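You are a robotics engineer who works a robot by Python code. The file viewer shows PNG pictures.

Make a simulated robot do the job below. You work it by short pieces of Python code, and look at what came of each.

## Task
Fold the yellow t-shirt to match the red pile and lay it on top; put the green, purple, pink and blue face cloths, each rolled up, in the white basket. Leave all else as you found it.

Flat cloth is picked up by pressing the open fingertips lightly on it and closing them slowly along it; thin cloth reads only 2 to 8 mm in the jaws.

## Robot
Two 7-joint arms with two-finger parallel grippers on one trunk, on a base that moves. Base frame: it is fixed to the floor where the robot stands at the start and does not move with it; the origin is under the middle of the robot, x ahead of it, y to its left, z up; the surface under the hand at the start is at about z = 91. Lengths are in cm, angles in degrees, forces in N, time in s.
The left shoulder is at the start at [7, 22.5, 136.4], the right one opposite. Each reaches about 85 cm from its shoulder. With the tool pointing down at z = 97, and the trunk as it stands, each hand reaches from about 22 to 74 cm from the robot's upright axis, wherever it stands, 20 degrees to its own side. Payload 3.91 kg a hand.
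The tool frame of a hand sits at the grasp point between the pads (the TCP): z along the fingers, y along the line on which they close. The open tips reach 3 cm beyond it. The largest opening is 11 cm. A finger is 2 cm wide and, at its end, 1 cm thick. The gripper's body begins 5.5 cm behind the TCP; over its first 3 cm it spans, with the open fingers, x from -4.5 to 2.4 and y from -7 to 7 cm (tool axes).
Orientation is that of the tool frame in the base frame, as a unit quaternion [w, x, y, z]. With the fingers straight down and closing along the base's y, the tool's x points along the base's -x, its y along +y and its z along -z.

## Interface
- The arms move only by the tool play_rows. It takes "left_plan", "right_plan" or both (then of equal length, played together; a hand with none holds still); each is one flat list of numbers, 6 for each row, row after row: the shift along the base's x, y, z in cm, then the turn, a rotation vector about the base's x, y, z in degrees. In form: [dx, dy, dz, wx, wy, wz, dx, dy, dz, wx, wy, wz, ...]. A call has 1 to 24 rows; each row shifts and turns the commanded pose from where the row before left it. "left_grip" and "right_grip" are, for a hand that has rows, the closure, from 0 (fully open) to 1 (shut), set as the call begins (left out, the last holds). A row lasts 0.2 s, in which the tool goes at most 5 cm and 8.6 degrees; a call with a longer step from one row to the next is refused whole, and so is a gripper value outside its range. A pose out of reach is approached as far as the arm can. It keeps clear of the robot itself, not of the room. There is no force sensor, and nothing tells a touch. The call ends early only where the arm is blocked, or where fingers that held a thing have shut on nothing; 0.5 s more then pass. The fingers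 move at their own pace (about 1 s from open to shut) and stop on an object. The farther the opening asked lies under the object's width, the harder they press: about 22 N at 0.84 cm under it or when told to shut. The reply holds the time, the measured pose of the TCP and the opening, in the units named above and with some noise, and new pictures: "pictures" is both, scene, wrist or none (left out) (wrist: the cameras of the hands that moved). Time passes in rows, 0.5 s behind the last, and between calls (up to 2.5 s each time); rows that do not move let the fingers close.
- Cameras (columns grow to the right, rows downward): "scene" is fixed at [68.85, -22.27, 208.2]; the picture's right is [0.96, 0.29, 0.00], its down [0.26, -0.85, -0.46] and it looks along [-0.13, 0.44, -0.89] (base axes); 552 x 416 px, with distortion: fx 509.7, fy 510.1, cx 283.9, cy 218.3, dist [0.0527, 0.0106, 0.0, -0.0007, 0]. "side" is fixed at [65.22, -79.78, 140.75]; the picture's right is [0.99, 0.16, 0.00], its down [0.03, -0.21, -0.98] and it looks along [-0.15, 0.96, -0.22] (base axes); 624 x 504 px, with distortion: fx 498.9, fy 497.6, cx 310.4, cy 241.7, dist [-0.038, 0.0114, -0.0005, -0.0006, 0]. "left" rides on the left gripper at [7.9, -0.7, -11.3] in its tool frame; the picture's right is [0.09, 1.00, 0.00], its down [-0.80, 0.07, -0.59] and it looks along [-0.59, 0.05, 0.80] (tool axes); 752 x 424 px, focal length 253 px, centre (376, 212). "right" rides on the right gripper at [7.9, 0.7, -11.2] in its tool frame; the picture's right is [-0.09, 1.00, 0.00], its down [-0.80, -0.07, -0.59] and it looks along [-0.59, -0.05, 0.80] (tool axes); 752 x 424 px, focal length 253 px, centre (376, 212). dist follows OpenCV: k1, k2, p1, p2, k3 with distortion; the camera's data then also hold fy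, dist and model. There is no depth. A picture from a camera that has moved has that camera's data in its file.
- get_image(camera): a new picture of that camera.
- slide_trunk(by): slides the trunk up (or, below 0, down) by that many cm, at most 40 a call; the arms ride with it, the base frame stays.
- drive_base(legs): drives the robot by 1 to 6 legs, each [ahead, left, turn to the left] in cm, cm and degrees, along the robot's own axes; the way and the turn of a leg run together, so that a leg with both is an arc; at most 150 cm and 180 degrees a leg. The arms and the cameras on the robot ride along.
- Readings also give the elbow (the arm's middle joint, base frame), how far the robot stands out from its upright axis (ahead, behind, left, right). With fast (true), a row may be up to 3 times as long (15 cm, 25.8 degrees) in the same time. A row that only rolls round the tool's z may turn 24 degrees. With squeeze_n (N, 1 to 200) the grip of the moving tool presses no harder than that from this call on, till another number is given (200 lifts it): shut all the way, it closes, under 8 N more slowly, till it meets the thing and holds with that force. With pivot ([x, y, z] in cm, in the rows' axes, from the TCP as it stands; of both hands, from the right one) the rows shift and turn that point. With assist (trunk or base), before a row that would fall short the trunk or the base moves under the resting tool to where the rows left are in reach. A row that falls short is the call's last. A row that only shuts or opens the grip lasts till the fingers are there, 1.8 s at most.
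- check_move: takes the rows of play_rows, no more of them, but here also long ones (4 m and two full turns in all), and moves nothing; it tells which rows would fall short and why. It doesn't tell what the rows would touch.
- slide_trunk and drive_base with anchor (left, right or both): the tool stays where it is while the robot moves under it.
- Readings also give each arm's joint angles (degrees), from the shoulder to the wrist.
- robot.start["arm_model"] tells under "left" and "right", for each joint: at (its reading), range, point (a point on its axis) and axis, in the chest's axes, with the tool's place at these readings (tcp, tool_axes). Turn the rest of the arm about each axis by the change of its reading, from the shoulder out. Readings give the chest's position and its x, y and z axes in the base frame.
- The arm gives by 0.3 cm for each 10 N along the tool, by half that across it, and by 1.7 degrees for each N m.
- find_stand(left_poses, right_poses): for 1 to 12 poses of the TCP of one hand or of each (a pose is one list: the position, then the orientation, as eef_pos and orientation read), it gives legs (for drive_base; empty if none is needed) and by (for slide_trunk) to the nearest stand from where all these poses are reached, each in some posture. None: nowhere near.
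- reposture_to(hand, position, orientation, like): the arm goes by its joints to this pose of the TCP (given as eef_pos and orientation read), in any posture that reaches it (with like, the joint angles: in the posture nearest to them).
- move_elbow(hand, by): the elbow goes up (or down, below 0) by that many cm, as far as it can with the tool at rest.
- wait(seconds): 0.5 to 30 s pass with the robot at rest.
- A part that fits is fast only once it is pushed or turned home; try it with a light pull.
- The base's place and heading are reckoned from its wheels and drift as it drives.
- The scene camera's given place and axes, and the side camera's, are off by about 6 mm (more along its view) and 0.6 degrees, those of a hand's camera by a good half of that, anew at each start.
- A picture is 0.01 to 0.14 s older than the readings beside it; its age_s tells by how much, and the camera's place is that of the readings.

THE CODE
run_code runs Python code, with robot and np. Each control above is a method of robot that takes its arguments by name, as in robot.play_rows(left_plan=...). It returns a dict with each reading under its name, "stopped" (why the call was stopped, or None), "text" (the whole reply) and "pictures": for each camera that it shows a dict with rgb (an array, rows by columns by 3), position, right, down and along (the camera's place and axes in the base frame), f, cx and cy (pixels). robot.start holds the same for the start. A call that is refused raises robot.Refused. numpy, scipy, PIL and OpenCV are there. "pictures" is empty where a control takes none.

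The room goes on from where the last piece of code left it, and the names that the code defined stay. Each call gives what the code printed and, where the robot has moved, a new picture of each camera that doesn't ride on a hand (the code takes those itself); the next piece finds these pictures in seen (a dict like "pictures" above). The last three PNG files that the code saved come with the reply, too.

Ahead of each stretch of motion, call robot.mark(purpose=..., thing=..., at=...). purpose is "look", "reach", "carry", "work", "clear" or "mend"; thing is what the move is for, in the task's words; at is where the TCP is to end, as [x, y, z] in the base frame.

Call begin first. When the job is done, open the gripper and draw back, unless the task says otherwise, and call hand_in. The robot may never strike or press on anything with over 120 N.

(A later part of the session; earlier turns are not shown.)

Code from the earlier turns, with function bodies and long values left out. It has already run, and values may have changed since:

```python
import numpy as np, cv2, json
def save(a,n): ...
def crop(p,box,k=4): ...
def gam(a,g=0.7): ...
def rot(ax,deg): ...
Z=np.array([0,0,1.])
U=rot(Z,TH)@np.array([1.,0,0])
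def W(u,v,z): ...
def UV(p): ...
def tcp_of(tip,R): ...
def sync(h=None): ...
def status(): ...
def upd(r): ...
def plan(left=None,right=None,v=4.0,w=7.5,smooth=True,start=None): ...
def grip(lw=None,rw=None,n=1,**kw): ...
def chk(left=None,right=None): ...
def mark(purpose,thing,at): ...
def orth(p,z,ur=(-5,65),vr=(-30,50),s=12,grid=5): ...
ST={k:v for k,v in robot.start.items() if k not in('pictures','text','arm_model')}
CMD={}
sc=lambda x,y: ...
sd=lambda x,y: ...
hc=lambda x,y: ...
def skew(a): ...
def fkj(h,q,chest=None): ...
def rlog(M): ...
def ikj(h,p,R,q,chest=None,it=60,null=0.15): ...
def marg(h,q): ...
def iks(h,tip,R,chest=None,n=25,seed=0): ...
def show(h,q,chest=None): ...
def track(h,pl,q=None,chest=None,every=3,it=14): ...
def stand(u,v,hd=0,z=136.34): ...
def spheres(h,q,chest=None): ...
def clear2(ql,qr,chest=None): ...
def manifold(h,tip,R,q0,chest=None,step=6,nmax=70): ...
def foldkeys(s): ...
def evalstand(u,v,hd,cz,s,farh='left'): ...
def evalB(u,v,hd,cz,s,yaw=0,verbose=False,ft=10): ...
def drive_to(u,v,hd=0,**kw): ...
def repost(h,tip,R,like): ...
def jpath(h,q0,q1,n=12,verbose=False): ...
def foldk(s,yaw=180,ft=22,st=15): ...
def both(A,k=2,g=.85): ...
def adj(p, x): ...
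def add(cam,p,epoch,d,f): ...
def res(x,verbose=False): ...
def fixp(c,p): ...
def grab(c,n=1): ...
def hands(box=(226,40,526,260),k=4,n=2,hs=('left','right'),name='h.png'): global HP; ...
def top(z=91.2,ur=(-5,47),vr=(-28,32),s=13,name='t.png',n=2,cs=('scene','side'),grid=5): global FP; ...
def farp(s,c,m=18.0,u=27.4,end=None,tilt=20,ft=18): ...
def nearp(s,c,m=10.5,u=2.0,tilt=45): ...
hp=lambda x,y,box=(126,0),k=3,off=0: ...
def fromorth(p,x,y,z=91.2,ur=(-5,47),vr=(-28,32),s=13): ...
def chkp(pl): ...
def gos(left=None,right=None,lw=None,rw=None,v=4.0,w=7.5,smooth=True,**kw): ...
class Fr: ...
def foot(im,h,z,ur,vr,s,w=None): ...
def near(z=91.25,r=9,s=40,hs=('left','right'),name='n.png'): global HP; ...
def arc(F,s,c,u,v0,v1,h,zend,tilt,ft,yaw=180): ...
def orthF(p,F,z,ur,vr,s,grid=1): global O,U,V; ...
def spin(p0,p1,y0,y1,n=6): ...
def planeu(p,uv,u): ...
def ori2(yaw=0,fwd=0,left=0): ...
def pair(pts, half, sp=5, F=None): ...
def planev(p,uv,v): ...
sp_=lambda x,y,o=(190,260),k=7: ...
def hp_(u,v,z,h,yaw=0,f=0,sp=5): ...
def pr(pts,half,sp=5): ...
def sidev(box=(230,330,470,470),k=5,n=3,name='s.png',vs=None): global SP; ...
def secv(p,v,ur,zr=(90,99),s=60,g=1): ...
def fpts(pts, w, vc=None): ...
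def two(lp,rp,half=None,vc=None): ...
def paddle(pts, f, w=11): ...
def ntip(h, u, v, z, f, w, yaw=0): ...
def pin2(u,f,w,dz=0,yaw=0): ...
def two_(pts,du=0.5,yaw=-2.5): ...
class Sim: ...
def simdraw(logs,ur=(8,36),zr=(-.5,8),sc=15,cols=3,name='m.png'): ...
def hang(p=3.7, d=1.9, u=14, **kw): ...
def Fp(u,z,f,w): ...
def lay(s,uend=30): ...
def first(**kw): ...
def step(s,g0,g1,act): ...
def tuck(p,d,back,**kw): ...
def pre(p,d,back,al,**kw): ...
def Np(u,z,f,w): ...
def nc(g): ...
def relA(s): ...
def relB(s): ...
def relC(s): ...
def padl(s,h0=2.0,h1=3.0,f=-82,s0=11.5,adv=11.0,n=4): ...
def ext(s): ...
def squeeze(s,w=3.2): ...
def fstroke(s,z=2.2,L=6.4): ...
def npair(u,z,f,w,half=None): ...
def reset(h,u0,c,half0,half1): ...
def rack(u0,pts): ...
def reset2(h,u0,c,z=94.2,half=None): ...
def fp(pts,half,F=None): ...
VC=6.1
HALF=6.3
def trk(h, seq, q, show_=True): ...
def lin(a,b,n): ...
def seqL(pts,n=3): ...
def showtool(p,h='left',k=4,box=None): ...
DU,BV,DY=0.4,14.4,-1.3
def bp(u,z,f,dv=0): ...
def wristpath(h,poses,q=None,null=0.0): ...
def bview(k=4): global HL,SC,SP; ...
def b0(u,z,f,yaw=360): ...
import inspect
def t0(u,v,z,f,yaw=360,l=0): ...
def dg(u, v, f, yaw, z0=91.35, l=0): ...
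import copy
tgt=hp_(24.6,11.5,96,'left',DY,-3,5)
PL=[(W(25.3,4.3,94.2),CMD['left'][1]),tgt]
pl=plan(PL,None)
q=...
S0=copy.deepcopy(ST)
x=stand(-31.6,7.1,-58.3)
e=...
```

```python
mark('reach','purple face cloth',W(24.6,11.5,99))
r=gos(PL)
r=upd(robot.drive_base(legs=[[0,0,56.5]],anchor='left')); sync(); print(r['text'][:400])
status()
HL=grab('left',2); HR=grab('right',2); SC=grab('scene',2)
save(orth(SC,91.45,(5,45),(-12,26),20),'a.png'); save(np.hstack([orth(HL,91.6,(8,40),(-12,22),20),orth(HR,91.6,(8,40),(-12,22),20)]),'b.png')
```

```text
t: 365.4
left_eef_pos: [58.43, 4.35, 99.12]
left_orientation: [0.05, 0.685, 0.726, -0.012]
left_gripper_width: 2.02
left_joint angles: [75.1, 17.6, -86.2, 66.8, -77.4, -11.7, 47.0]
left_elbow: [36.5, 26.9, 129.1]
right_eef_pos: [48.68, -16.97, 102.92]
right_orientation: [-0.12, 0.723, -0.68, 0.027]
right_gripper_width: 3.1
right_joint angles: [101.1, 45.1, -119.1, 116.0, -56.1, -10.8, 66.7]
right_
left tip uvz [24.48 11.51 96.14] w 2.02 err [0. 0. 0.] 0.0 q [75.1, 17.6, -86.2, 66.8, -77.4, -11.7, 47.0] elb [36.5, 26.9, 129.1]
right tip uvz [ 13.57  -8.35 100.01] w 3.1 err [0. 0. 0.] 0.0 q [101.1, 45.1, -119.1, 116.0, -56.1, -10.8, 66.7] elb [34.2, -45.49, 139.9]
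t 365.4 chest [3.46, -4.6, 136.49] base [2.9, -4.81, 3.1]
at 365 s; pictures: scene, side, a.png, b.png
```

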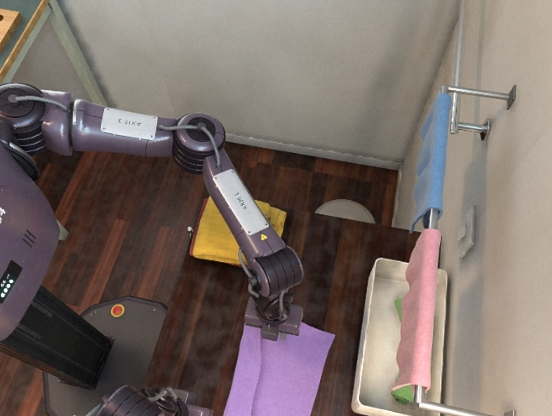

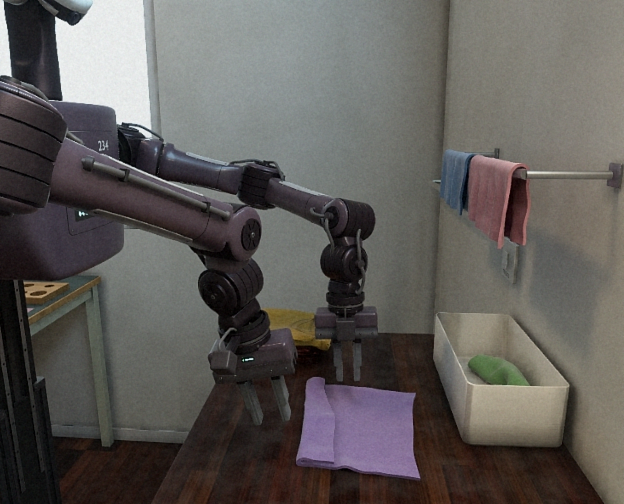

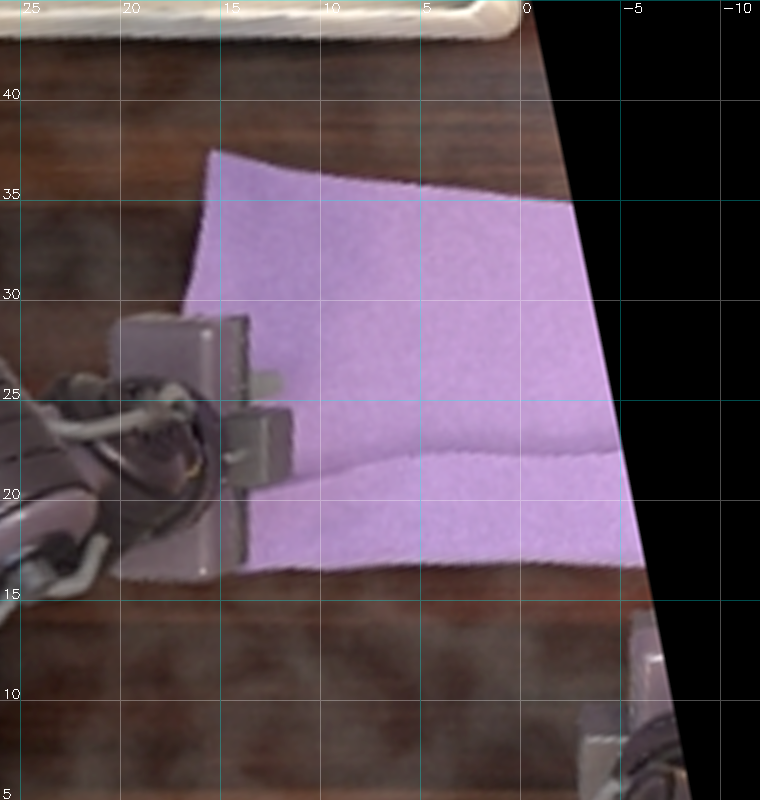

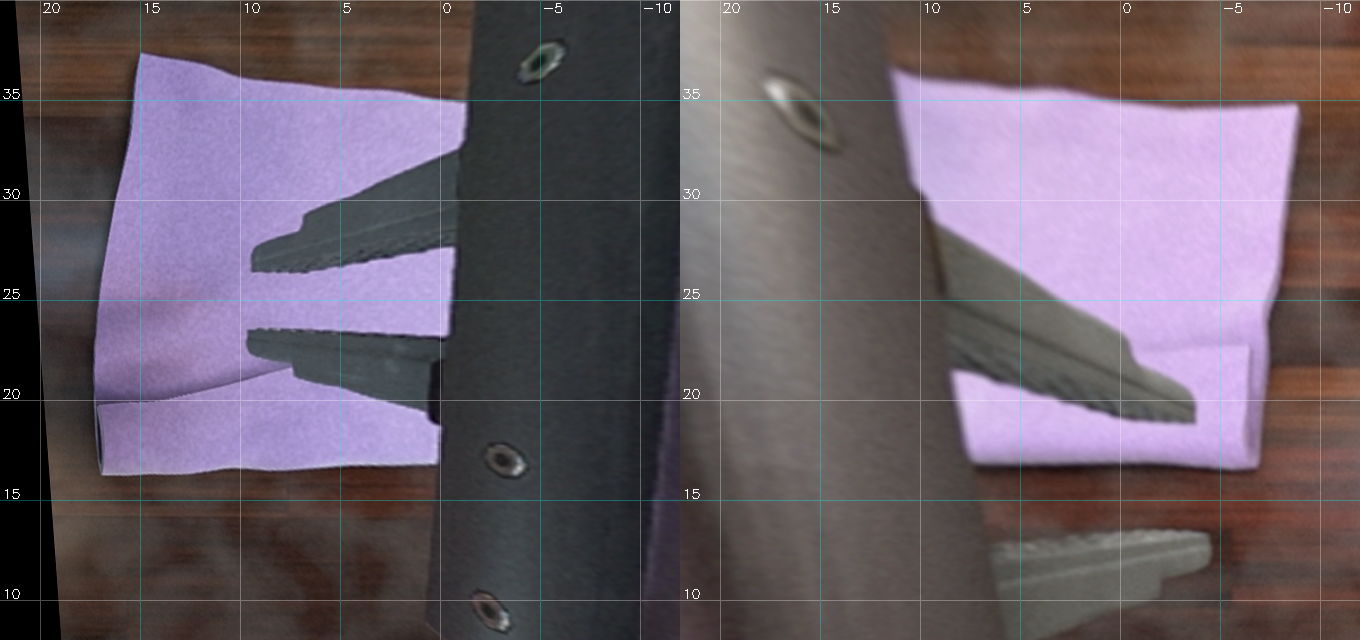

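```python
def pinp(h,uc,v,zc,w,f=4.5,yaw=0):
    # far finger's outer edge at (uc,v,zc)
    tip,R=hp_(uc,v,zc,h,yaw,f,5); e=R[:,1]*np.sign(R[:,1]@U)
    return (tip-(w/2+1)*e,R)
L0=pinp('left',29.0,11.0,91.3,2,4.5,-6.6); R0=pinp('right',27.4,-2.9,91.2,2,4.5,-6.6)
up=lambda p,d:(p[0]+np.array([0,0,d]),p[1])
print(UV(L0[0]).round(2),UV(R0[0]).round(2))
mark('reach','purple face cloth',tcp_of(*L0))
r=gos([up(L0,3.5),up(L0,1.0)],[up(R0,4.5),up(R0,1.0)],lw=2.0,rw=2.0,v=3.2)
status()
HL=grab('left',2); HR=grab('right',2)
save(np.hstack([gam(crop(HL,(176,20,576,260),2),.8),gam(crop(HR,(176,20,576,260),2),.8)]),'h.png')
```

```text
[27.02 11.23 91.46] [25.42 -2.67 91.36]
left tip uvz [27.01 11.41 92.41] w 2.02 err [-0.03  0.2  -0.05] 0.4 q [79.0, 1.9, -103.4, 37.2, -73.6, 10.6, 32.2] elb [38.1, 18.8, 130.3]
right tip uvz [25.44 -2.63 92.38] w 2.0 err [0.02 0.04 0.02] 0.2 q [86.9, 9.6, -119.4, 55.6, -61.1, 20.2, 55.8] elb [40.9, -28.4, 133.9]
t 367.9 chest [3.57, -4.52, 136.5] base [2.9, -4.81, 3.1]
at 368 s; pictures: scene, side, h.png
```

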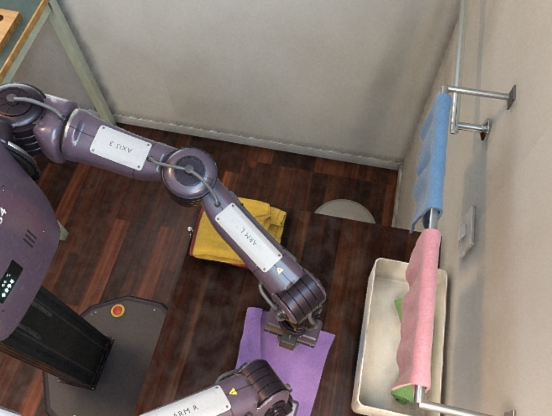

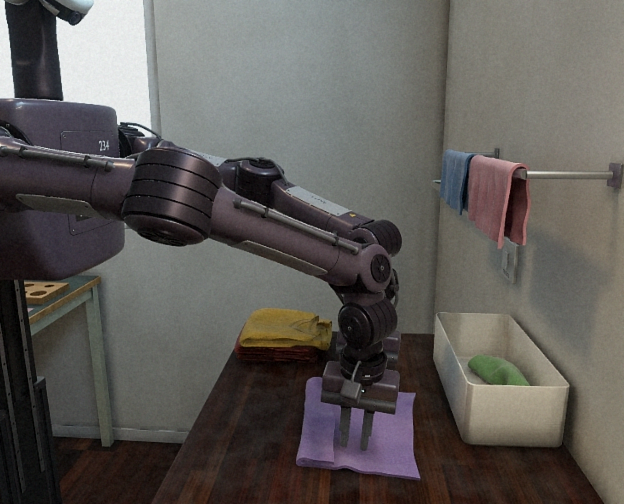

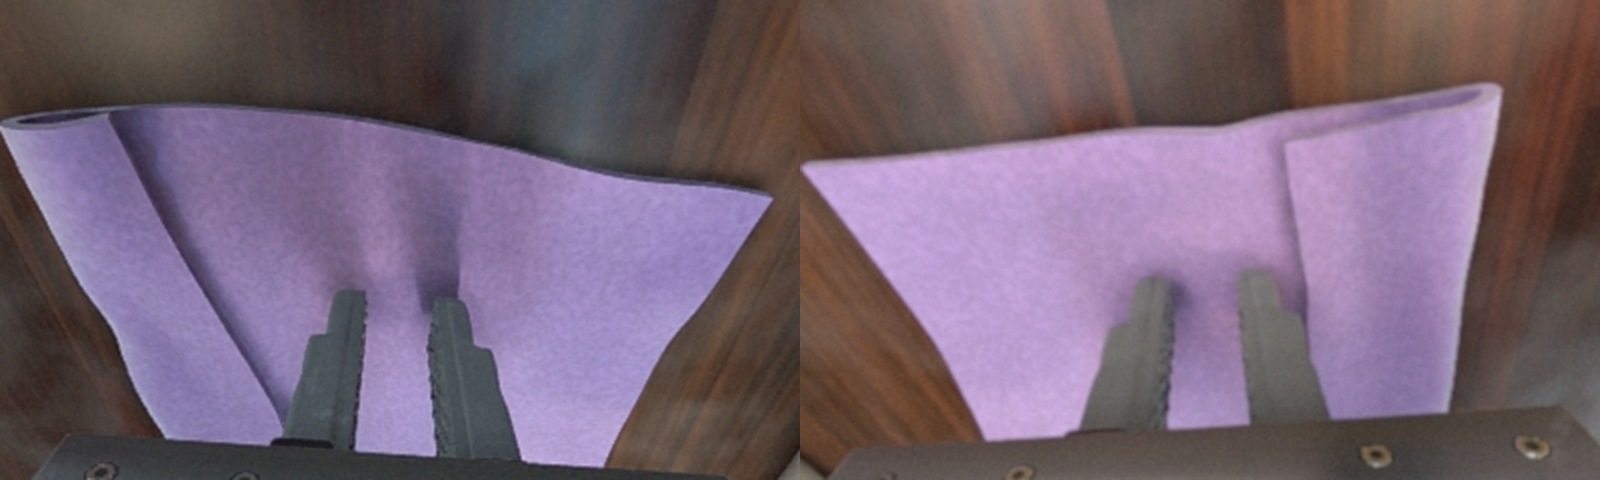

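```python
L1=pinp('left',27.6,12.7,91.3,11,4.0,0); R1=pinp('right',27.6,-1.3,91.2,11,4.0,0)
mark('work','purple face cloth',tcp_of(*L1))
r=gos([L0],[R0],v=1.2)
r=gos([L1],[R1],lw=11,rw=11,v=1.45,smooth=False)
status()
HL=grab('left',2); HR=grab('right',2); SP=grab('side',2)
save(np.hstack([gam(crop(HL,(76,0,676,260),1),.8),gam(crop(HR,(76,0,676,260),1),.8)]),'h.png')
save(gam(crop(SP,(240,350,450,504),5),.85),'a.png')
```

```text
left tip uvz [20.91 12.97 91.85] w 10.96 err [-0.26  0.26  0.1 ] 0.7 q [75.8, 18.4, -96.6, 67.6, -72.7, -2.6, 50.1] elb [36.4, 27.3, 129.2]
right tip uvz [21.14 -1.27 91.8 ] w 11.0 err [0.01 0.04 0.15] 0.3 q [88.4, 13.3, -119.7, 69.2, -59.0, 14.3, 57.5] elb [40.8, -30.3, 134.7]
t 370.4 chest [3.46, -4.53, 136.49] base [2.91, -4.81, 3.1]
at 370 s; pictures: scene, side, h.png, a.png
```

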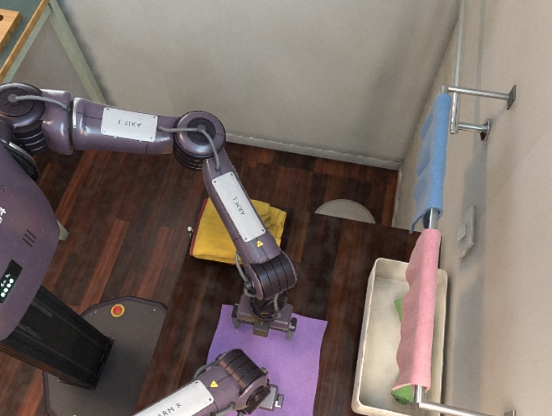

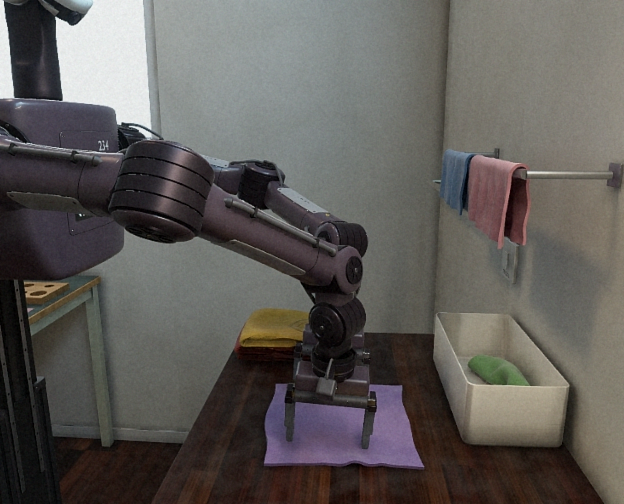

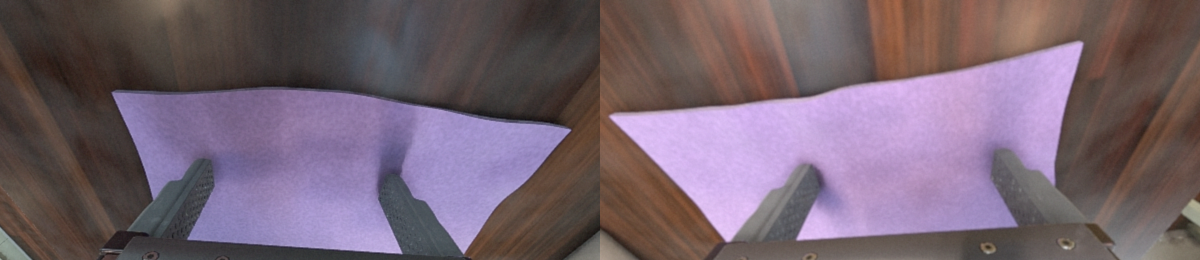

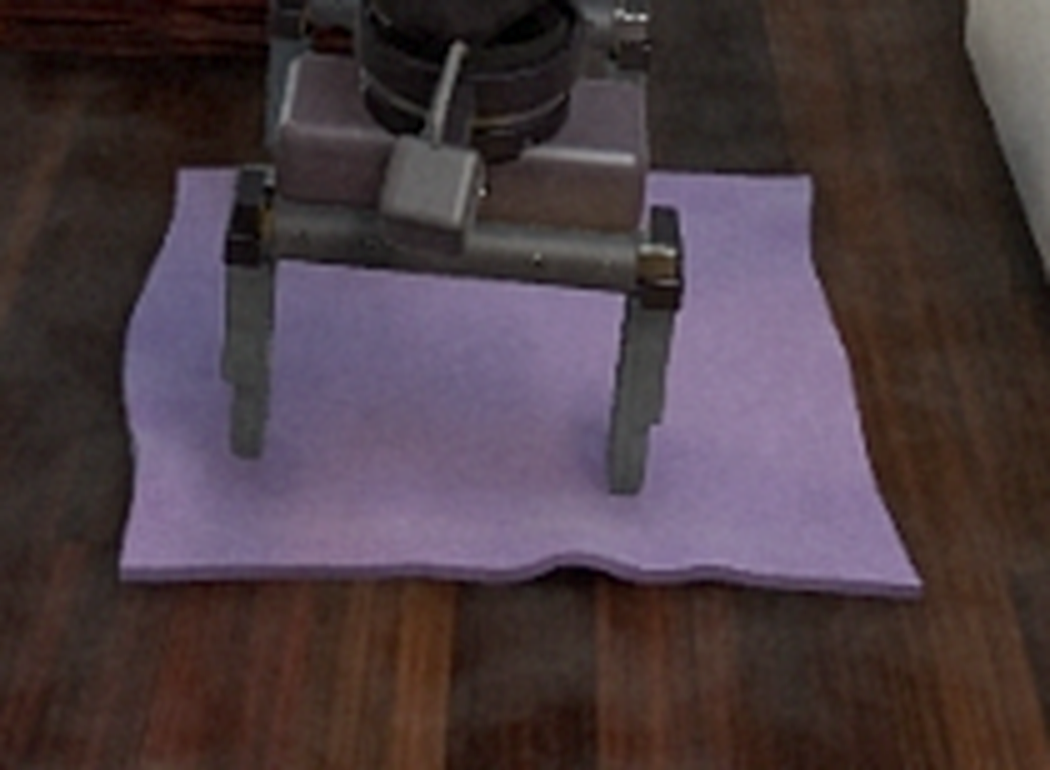

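```python
SC=grab('scene',2)
save(np.hstack([orth(HL,91.5,(6,40),(-10,22),20),orth(HR,91.5,(6,40),(-10,22),20)]),'b.png')
save(np.hstack([orth(SC,91.45,(6,40),(-10,22),20),orth(SP,91.45,(6,40),(-10,22),20)]),'a.png')
print(VC,HALF)
```

```text
6.1 6.3
at 370 s; pictures: b.png, a.png
```

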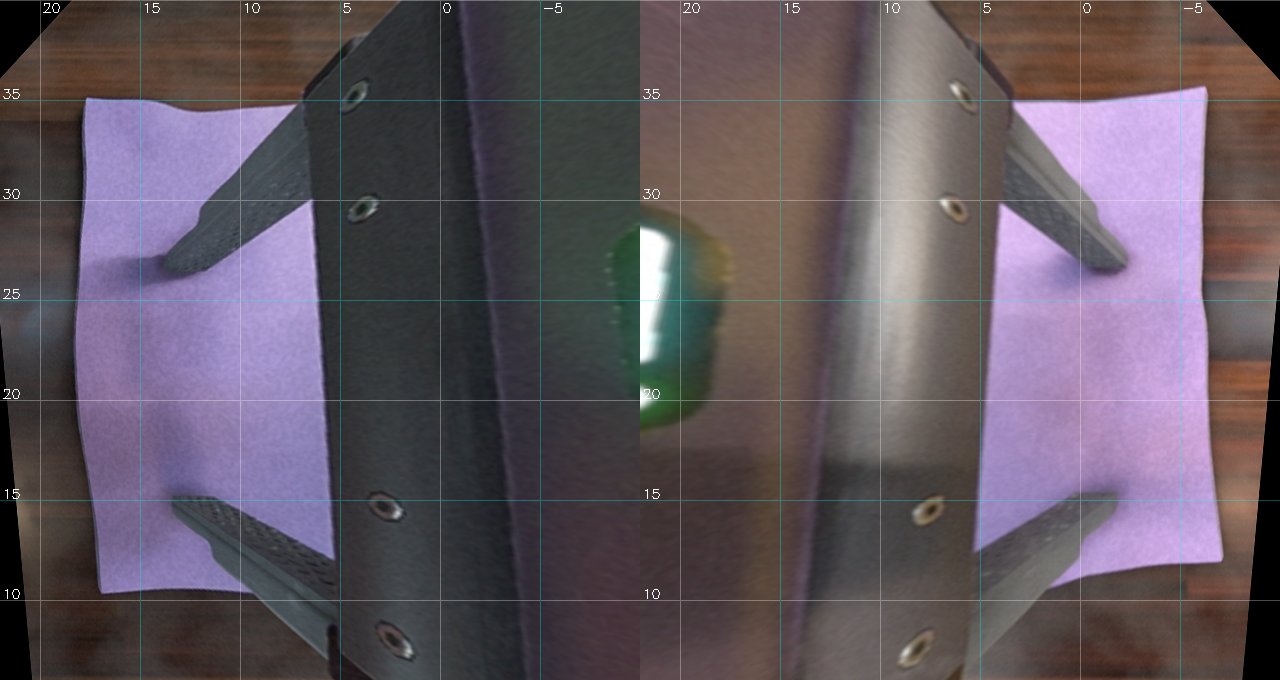

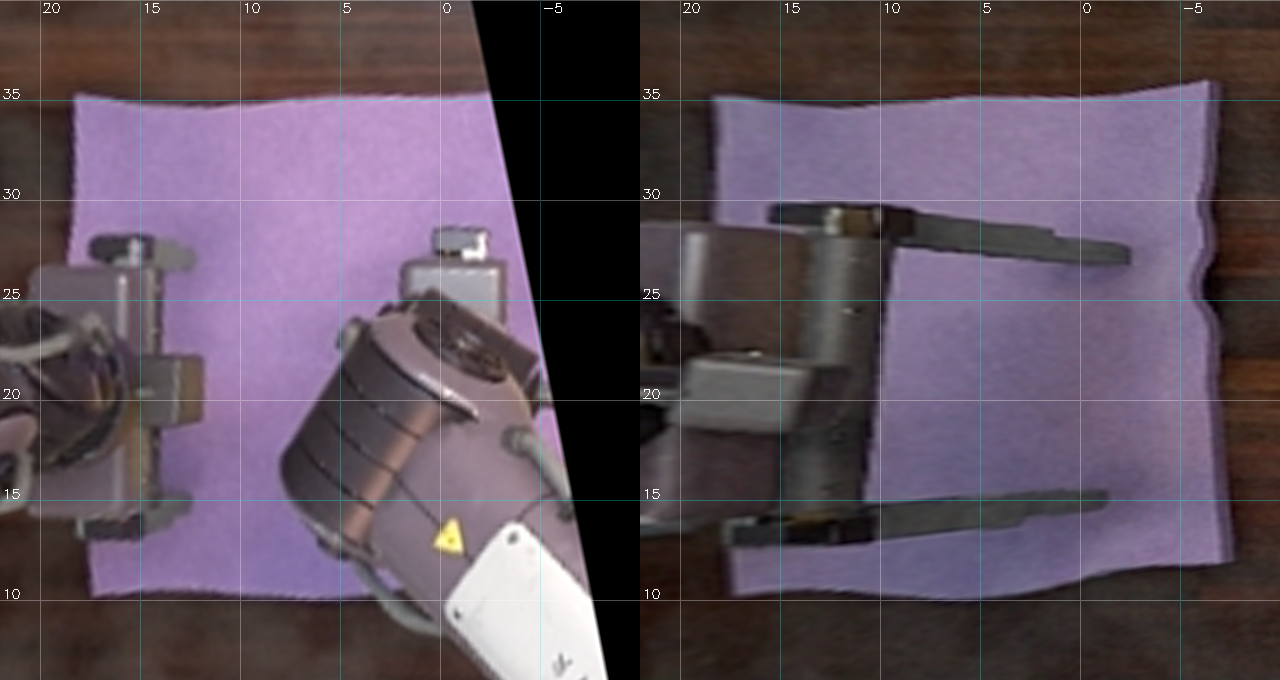

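```python
VC=5.2
def pz(h,u,v,z,yaw=0): return hp_(u,v,z,h,yaw,-0.5)
mark('reach','purple face cloth',W(15,VC,94.3))
r=gos([pinp('left',27.2,12.8,92.8,11,3),pz('left',17,13.1,93.6,2),pz('left',14.5,13.2,92.5,3.5)],
      [pinp('right',27.3,-1.5,92.8,11,3),pz('right',17.8,-2.6,93.6,2),pz('right',15.6,-3.2,92.5,3.5)],lw=4.4,rw=4.4,v=1.8)
status()
HL=grab('left',2); HR=grab('right',2)
save(np.hstack([orth(HL,91.5,(6,26),(2,22),30),orth(HR,91.5,(6,26),(-11,9),30)]),'b.png')
```

```text
left tip uvz [14.42 13.37 92.44] w 4.43 err [-0.09  0.18 -0.06] 0.3 q [72.9, 28.7, -94.6, 91.3, -72.1, -13.8, 65.1] elb [34.0, 32.3, 128.3]
right tip uvz [15.54 -3.19 92.61] w 4.39 err [-0.06  0.01  0.11] 0.1 q [90.6, 25.4, -118.8, 91.7, -56.8, 1.5, 61.2] elb [39.4, -36.5, 135.9]
t 372.7 chest [3.47, -4.54, 136.49] base [2.9, -4.81, 3.1]
at 373 s; pictures: scene, side, b.png
```

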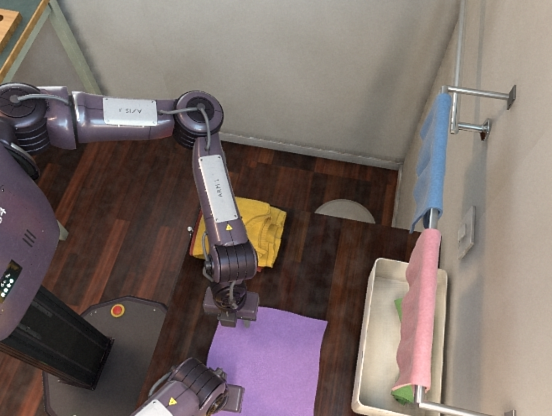

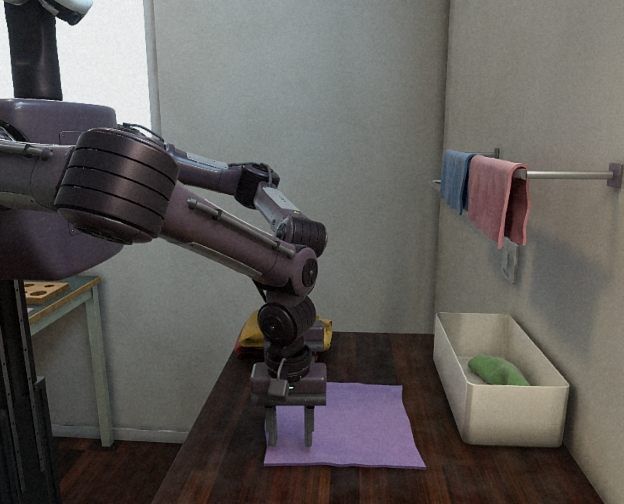

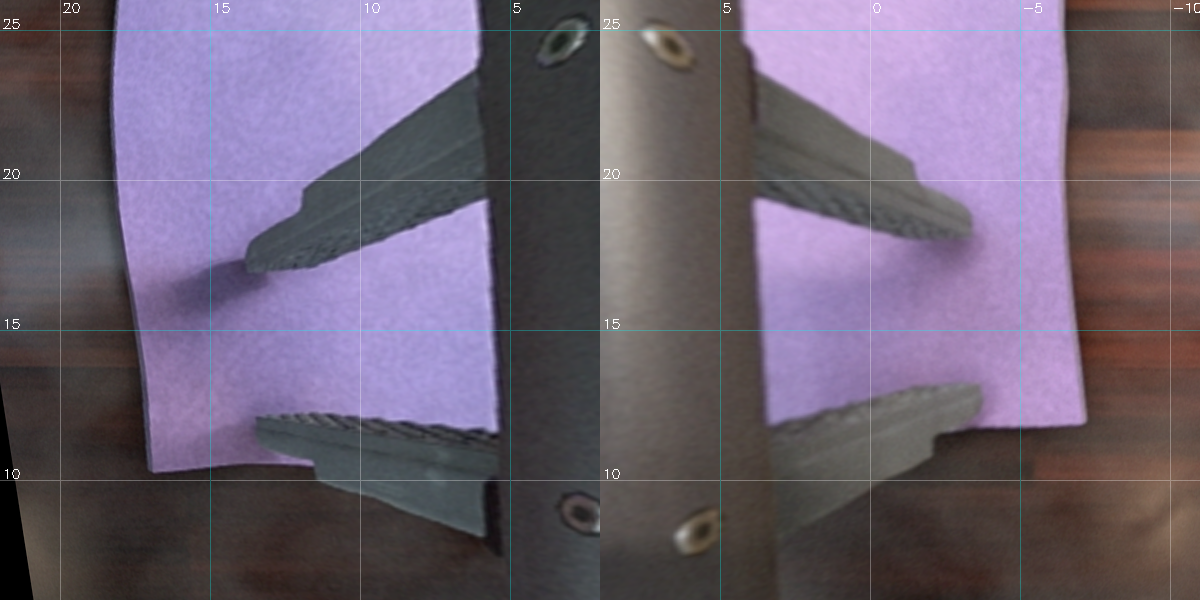

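```python
r=gos([pz('left',14.65,13.2,91.3,3.5)],[pz('right',15.8,-3.2,91.2,3.5)],v=1.3)
r=grip(0,0,squeeze_n=7)
status()
HL=grab('left',2); HR=grab('right',2); SP=grab('side',2)
save(np.hstack([gam(crop(HL,(226,40,526,240),2),.8),gam(crop(HR,(226,40,526,240),2),.8)]),'h.png')
save(gam(crop(SP,(240,380,450,490),5),.85),'a.png')
```

```text
left tip uvz [14.53 13.31 91.5 ] w 1.1 err [-0.13  0.12  0.2 ] 0.3 q [72.7, 28.0, -96.1, 89.7, -70.4, -13.6, 64.3] elb [34.1, 31.9, 128.2]
right tip uvz [15.73 -3.13 91.42] w 1.17 err [-0.07  0.07  0.22] 0.3 q [89.1, 24.2, -119.2, 89.3, -56.0, 1.3, 60.0] elb [39.6, -35.9, 135.1]
t 377.5 chest [3.33, -4.55, 136.51] base [2.9, -4.81, 3.1]
at 378 s; pictures: scene, side, h.png, a.png
```

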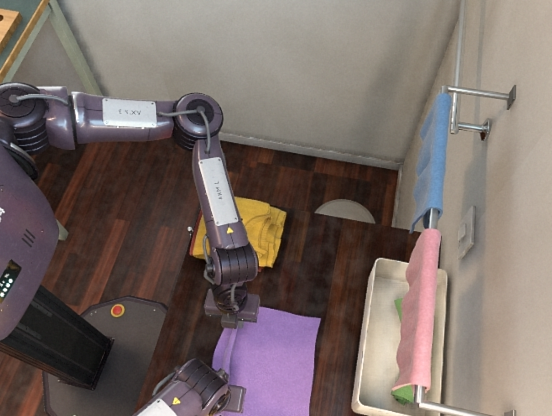

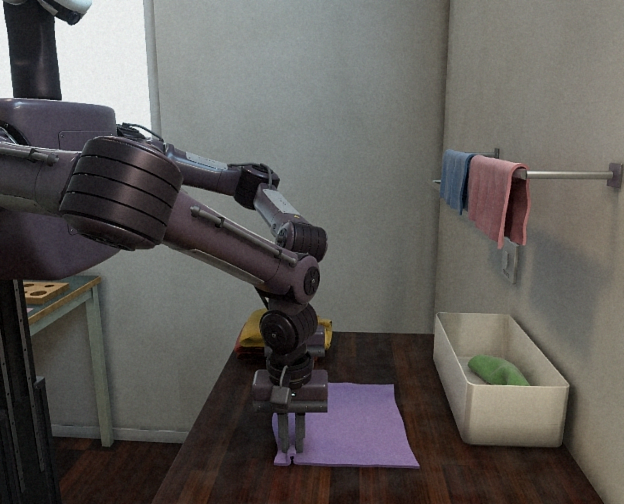

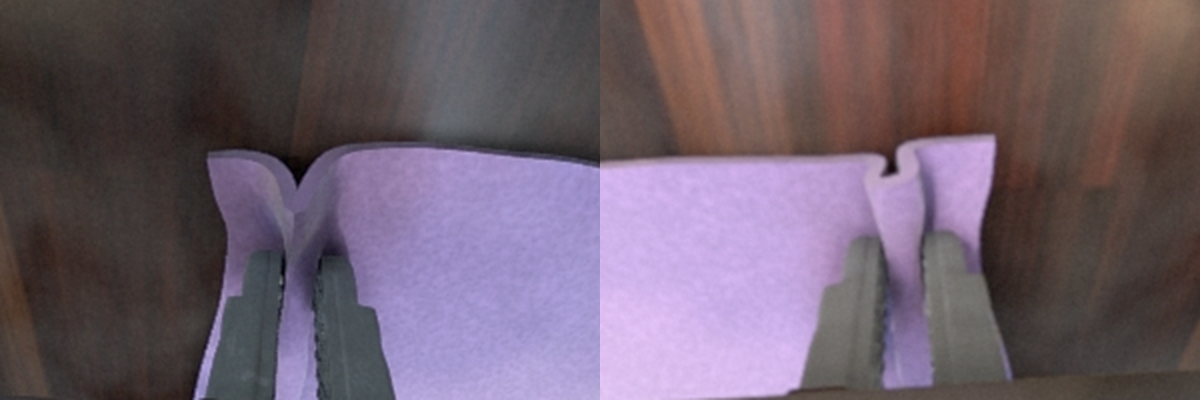

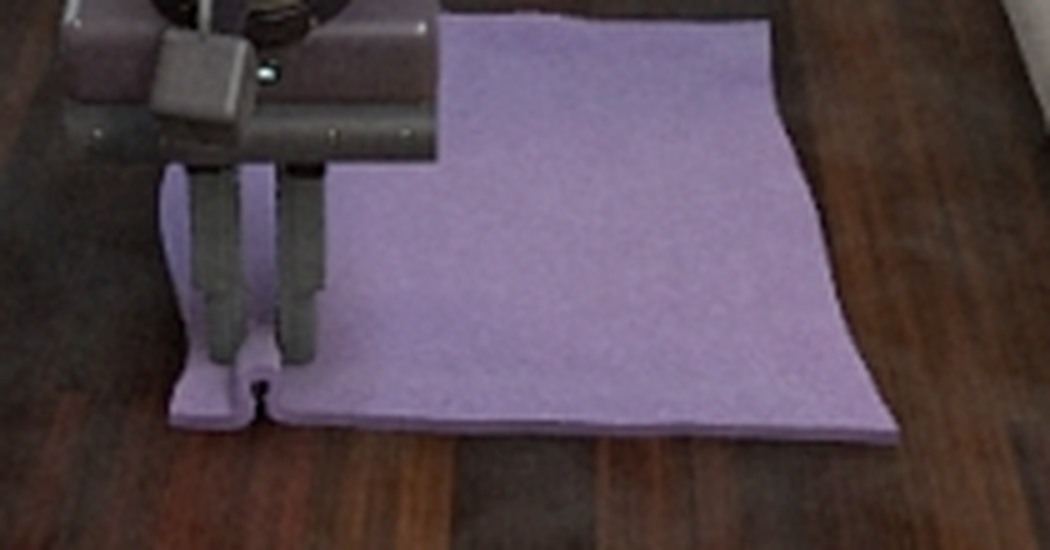

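```python
SH=-4.5; VC=5.3
mark('work','purple face cloth',W(13.5+SH,VC,113.8))
l,r_=pair([(14.8,VC,98,-3),(12.5,VC,105,-6),(13.5+SH,VC,110.8,-5)],8.45)
r=gos(l,r_,v=3.0)
status()
HL=grab('left',2); HR=grab('right',2); SP=grab('side',2)
save(np.hstack([gam(crop(HL,(176,0,576,260),2),.8),gam(crop(HR,(176,0,576,260),2),.8)]),'h.png')
save(gam(crop(SP,(200,290,400,490),4),.85),'a.png')
```

```text
left tip uvz [  8.91  13.93 110.84] w 1.1 err [-0.1   0.18  0.04] 0.2 q [113.0, 34.1, -107.6, 122.0, -70.8, 8.6, 89.0] elb [31.9, 34.7, 146.2]
right tip uvz [  8.89  -3.11 110.96] w 1.15 err [-0.12  0.03  0.16] 0.3 q [114.7, 36.8, -109.7, 122.5, -69.9, 9.3, 83.7] elb [34.9, -41.9, 146.5]
t 379.8 chest [3.32, -4.52, 136.57] base [2.9, -4.81, 3.1]
at 382 s; pictures: scene, side, h.png, a.png
```

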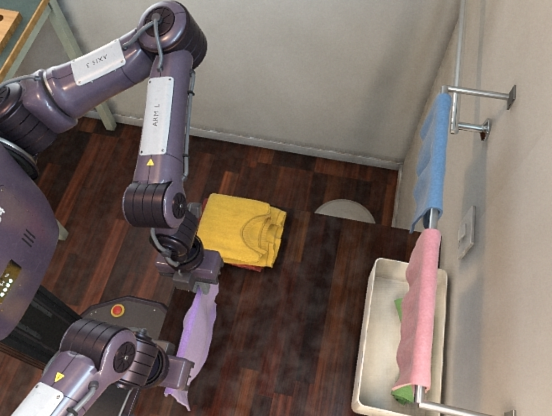

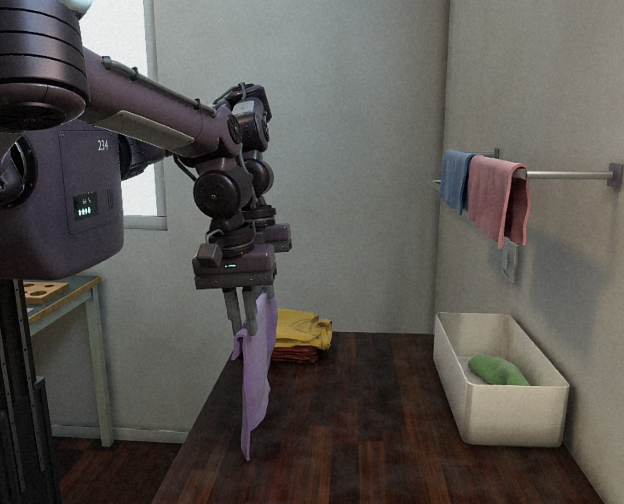

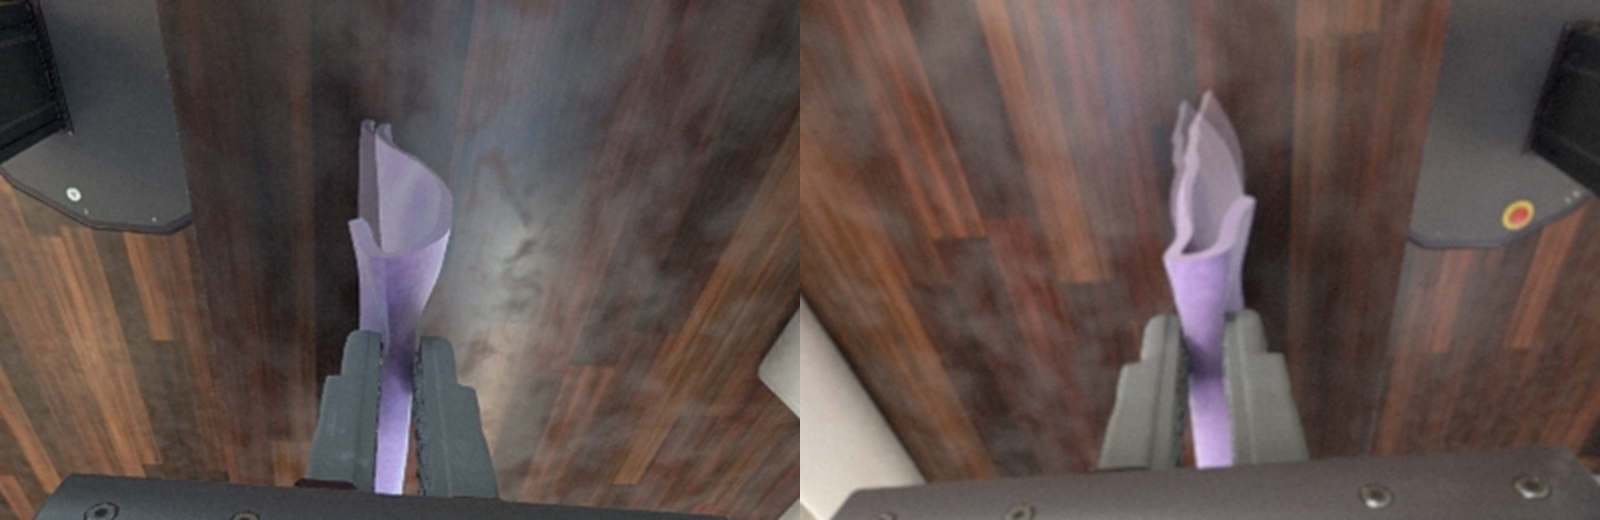

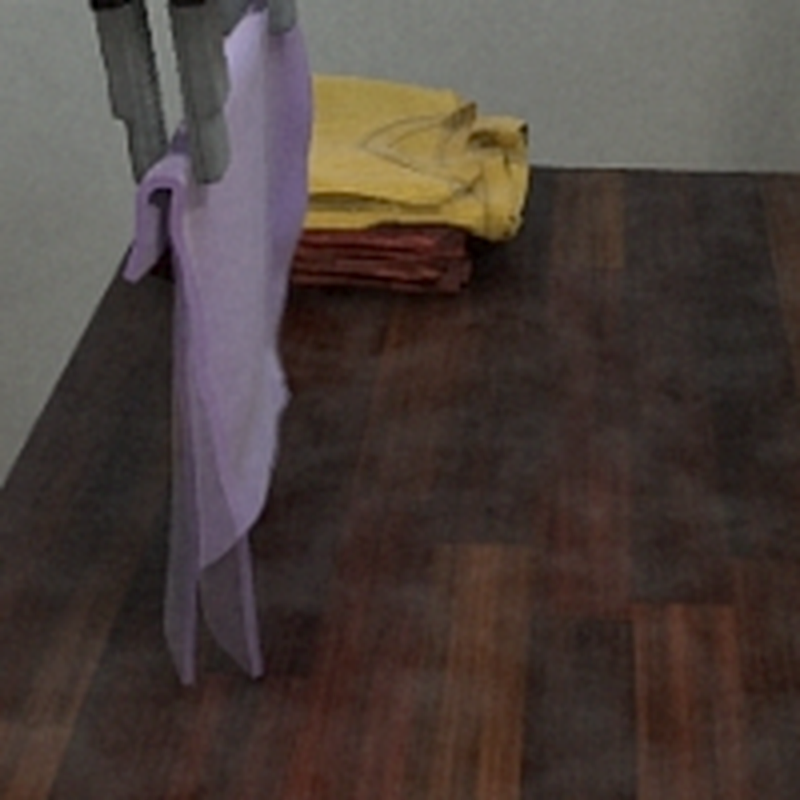

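```python
def sh(pts,vc=None): return [(u+SH,VC if vc is None else vc,z,f) for u,z,f in pts]
mark('work','purple face cloth',W(26.2+SH,VC,96.7))
l,r_=pair(sh([(16.2,110.2,-3),(22,105,-5),(26.6,100,-20),(28.5,96.6,-46),(28.9,95.3,-62)]),8.45)
r=gos(l,r_,v=2.6)
status()
def look(k=2,box=(176,0,576,260),u0=None):
    global HL,HR,SP
    HL=grab('left',2); HR=grab('right',2); SP=grab('side',2)
    save(np.hstack([gam(crop(HL,box,k),.8),gam(crop(HR,box,k),.8)]),'h.png')
    u0=u0 or (6,30)
    save(secv(SP,VC-12,u0,(90,99),50),'a.png')
look()
```

```text
left tip uvz [24.3  13.85 95.31] w 1.08 err [-0.1   0.11  0.02] 0.4 q [91.6, 16.4, -146.8, 103.8, -1.2, -68.2, 55.4] elb [37.3, 27.2, 135.6]
right tip uvz [24.37 -3.11 95.4 ] w 1.04 err [-0.04  0.04  0.1 ] 0.2 q [88.2, 23.3, -146.7, 103.5, 19.1, -64.1, 32.0] elb [39.4, -36.1, 133.9]
t 386.0 chest [3.43, -4.53, 136.4] base [2.91, -4.82, 3.1]
at 386 s; pictures: scene, side, h.png, a.png
```

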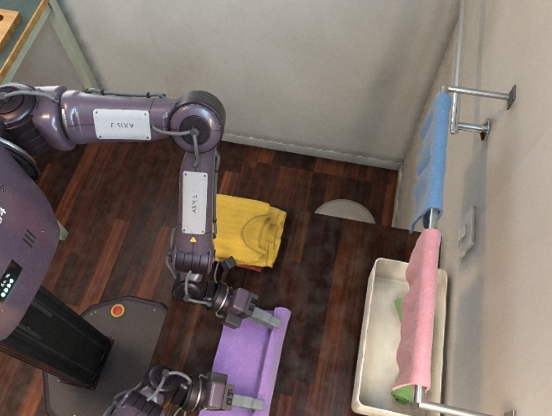

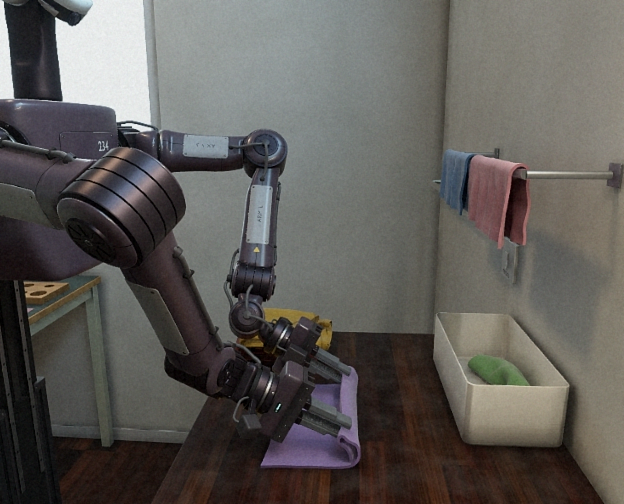

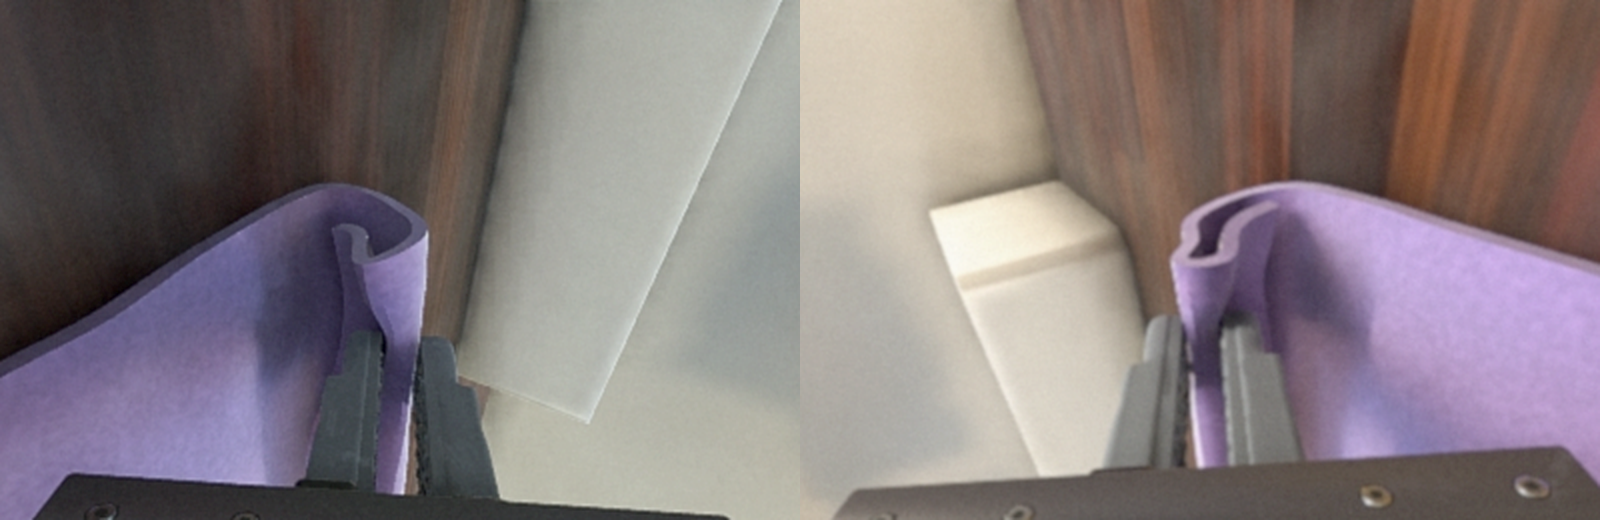

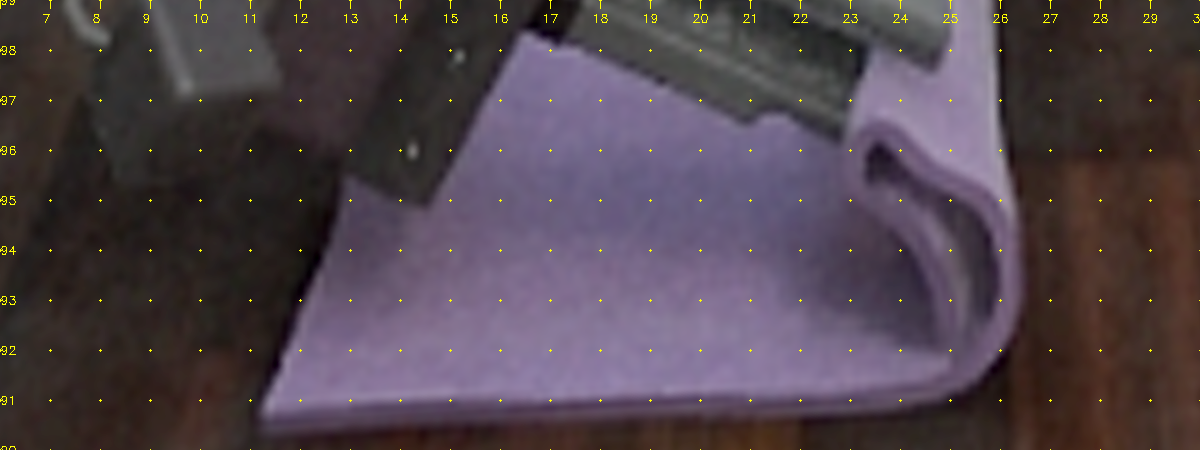

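```python
l,r_=pair(sh([(28.6,94.3,-60),(27.2,93.05,-54)]),8.4)
r=gos(l,r_,v=0.7,w=2)
status(); look()
```

```text
left tip uvz [22.64 13.77 93.02] w 1.08 err [-0.07  0.07 -0.04] 0.4 q [87.3, 22.0, -139.6, 103.9, -7.9, -62.7, 53.3] elb [36.3, 29.7, 133.6]
right tip uvz [22.59 -3.11 93.11] w 1.06 err [-0.11 -0.01  0.05] 0.2 q [77.0, 34.3, -130.2, 104.3, 10.9, -58.4, 21.7] elb [36.5, -41.0, 129.5]
t 387.7 chest [3.4, -4.57, 136.49] base [2.9, -4.81, 3.1]
at 388 s; pictures: scene, side, h.png, a.png
```

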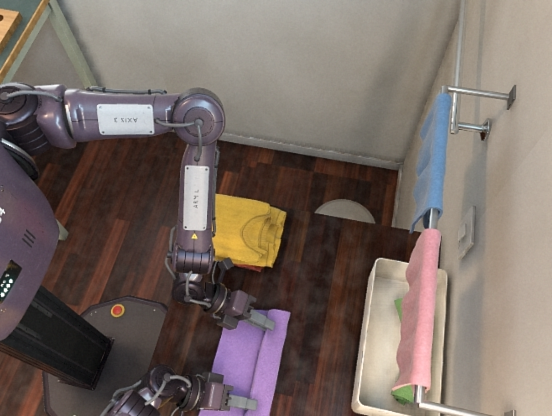

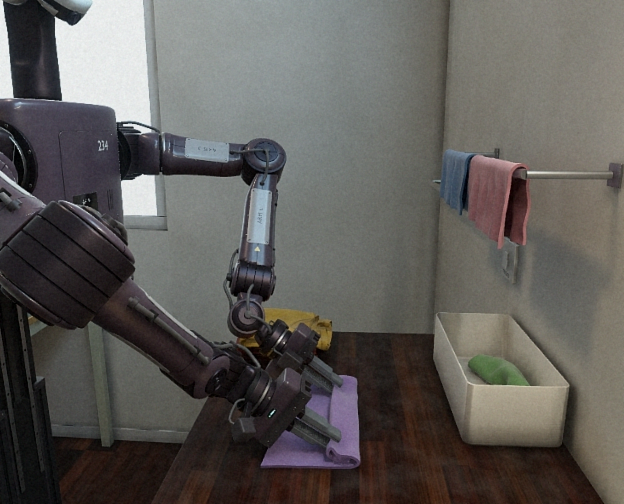

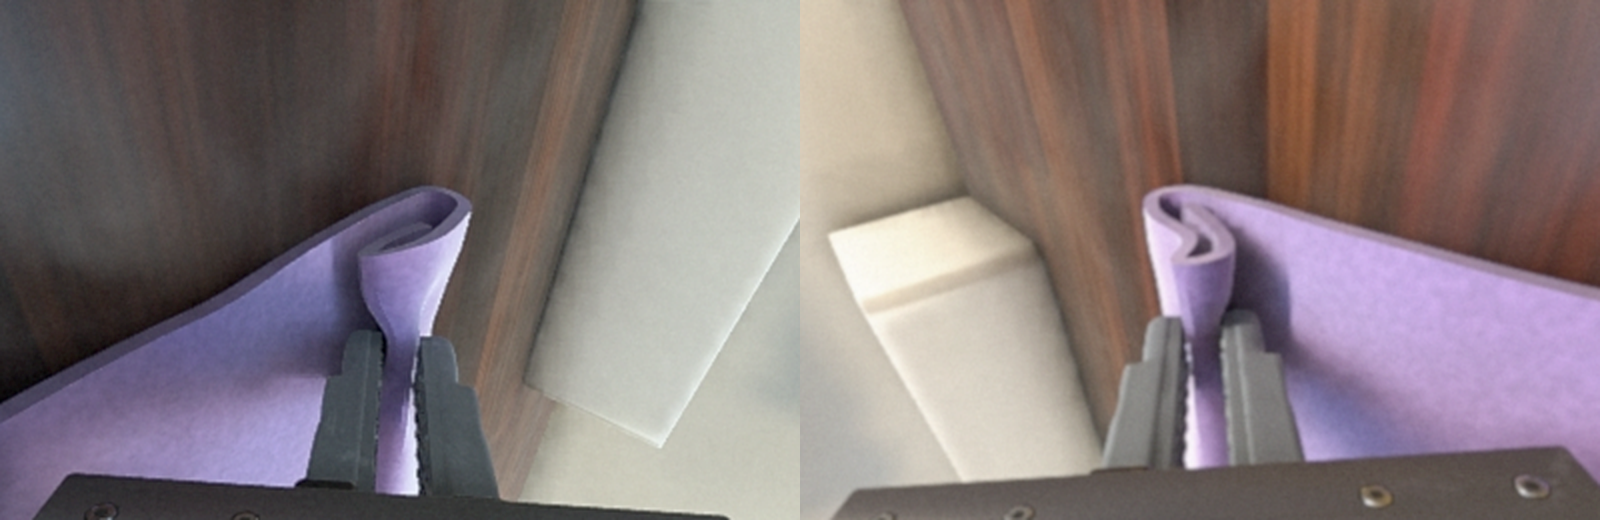

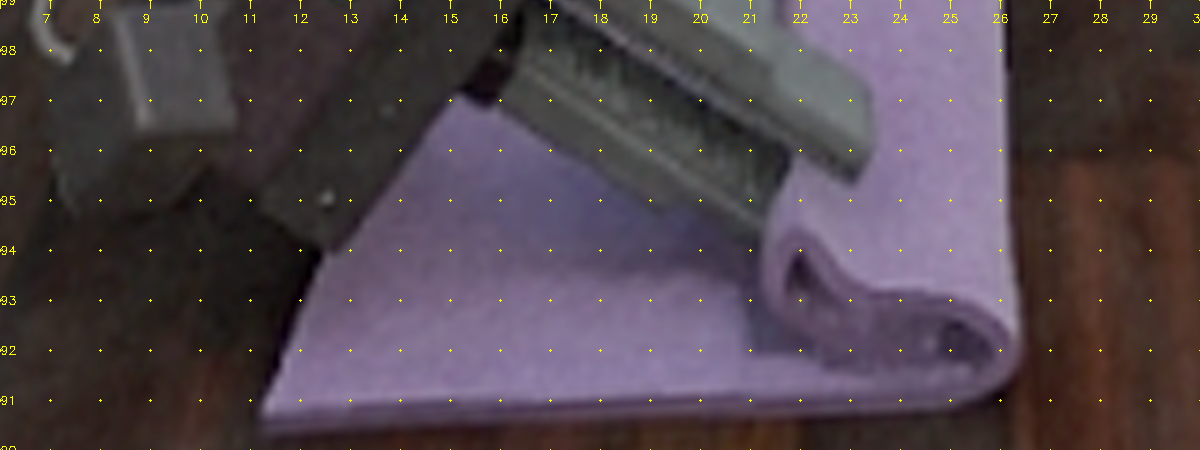

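```python
a1=npair(25.9+SH,92.2,-46,2.0,8.3); a2=npair(25.2+SH,92.8,-32,2.0,8.1)
r=gos([a1[0],a2[0]],[a1[1],a2[1]],lw=2.0,rw=2.0,v=1.0,w=5,squeeze_n=200)
status(); look()
```

```text
left tip uvz [22.27 13.54 93.86] w 1.98 err [-0.14  0.14 -0.  ] 0.2 q [81.5, 31.3, -112.6, 101.0, -44.4, -39.5, 59.3] elb [34.1, 33.6, 131.8]
right tip uvz [22.45 -2.77 93.91] w 1.96 err [0.04 0.04 0.05] 0.1 q [70.4, 37.4, -98.7, 100.6, -44.8, -42.0, 44.0] elb [35.3, -42.1, 127.9]
t 389.9 chest [3.44, -4.54, 136.52] base [2.9, -4.81, 3.1]
at 390 s; pictures: scene, side, h.png, a.png
```

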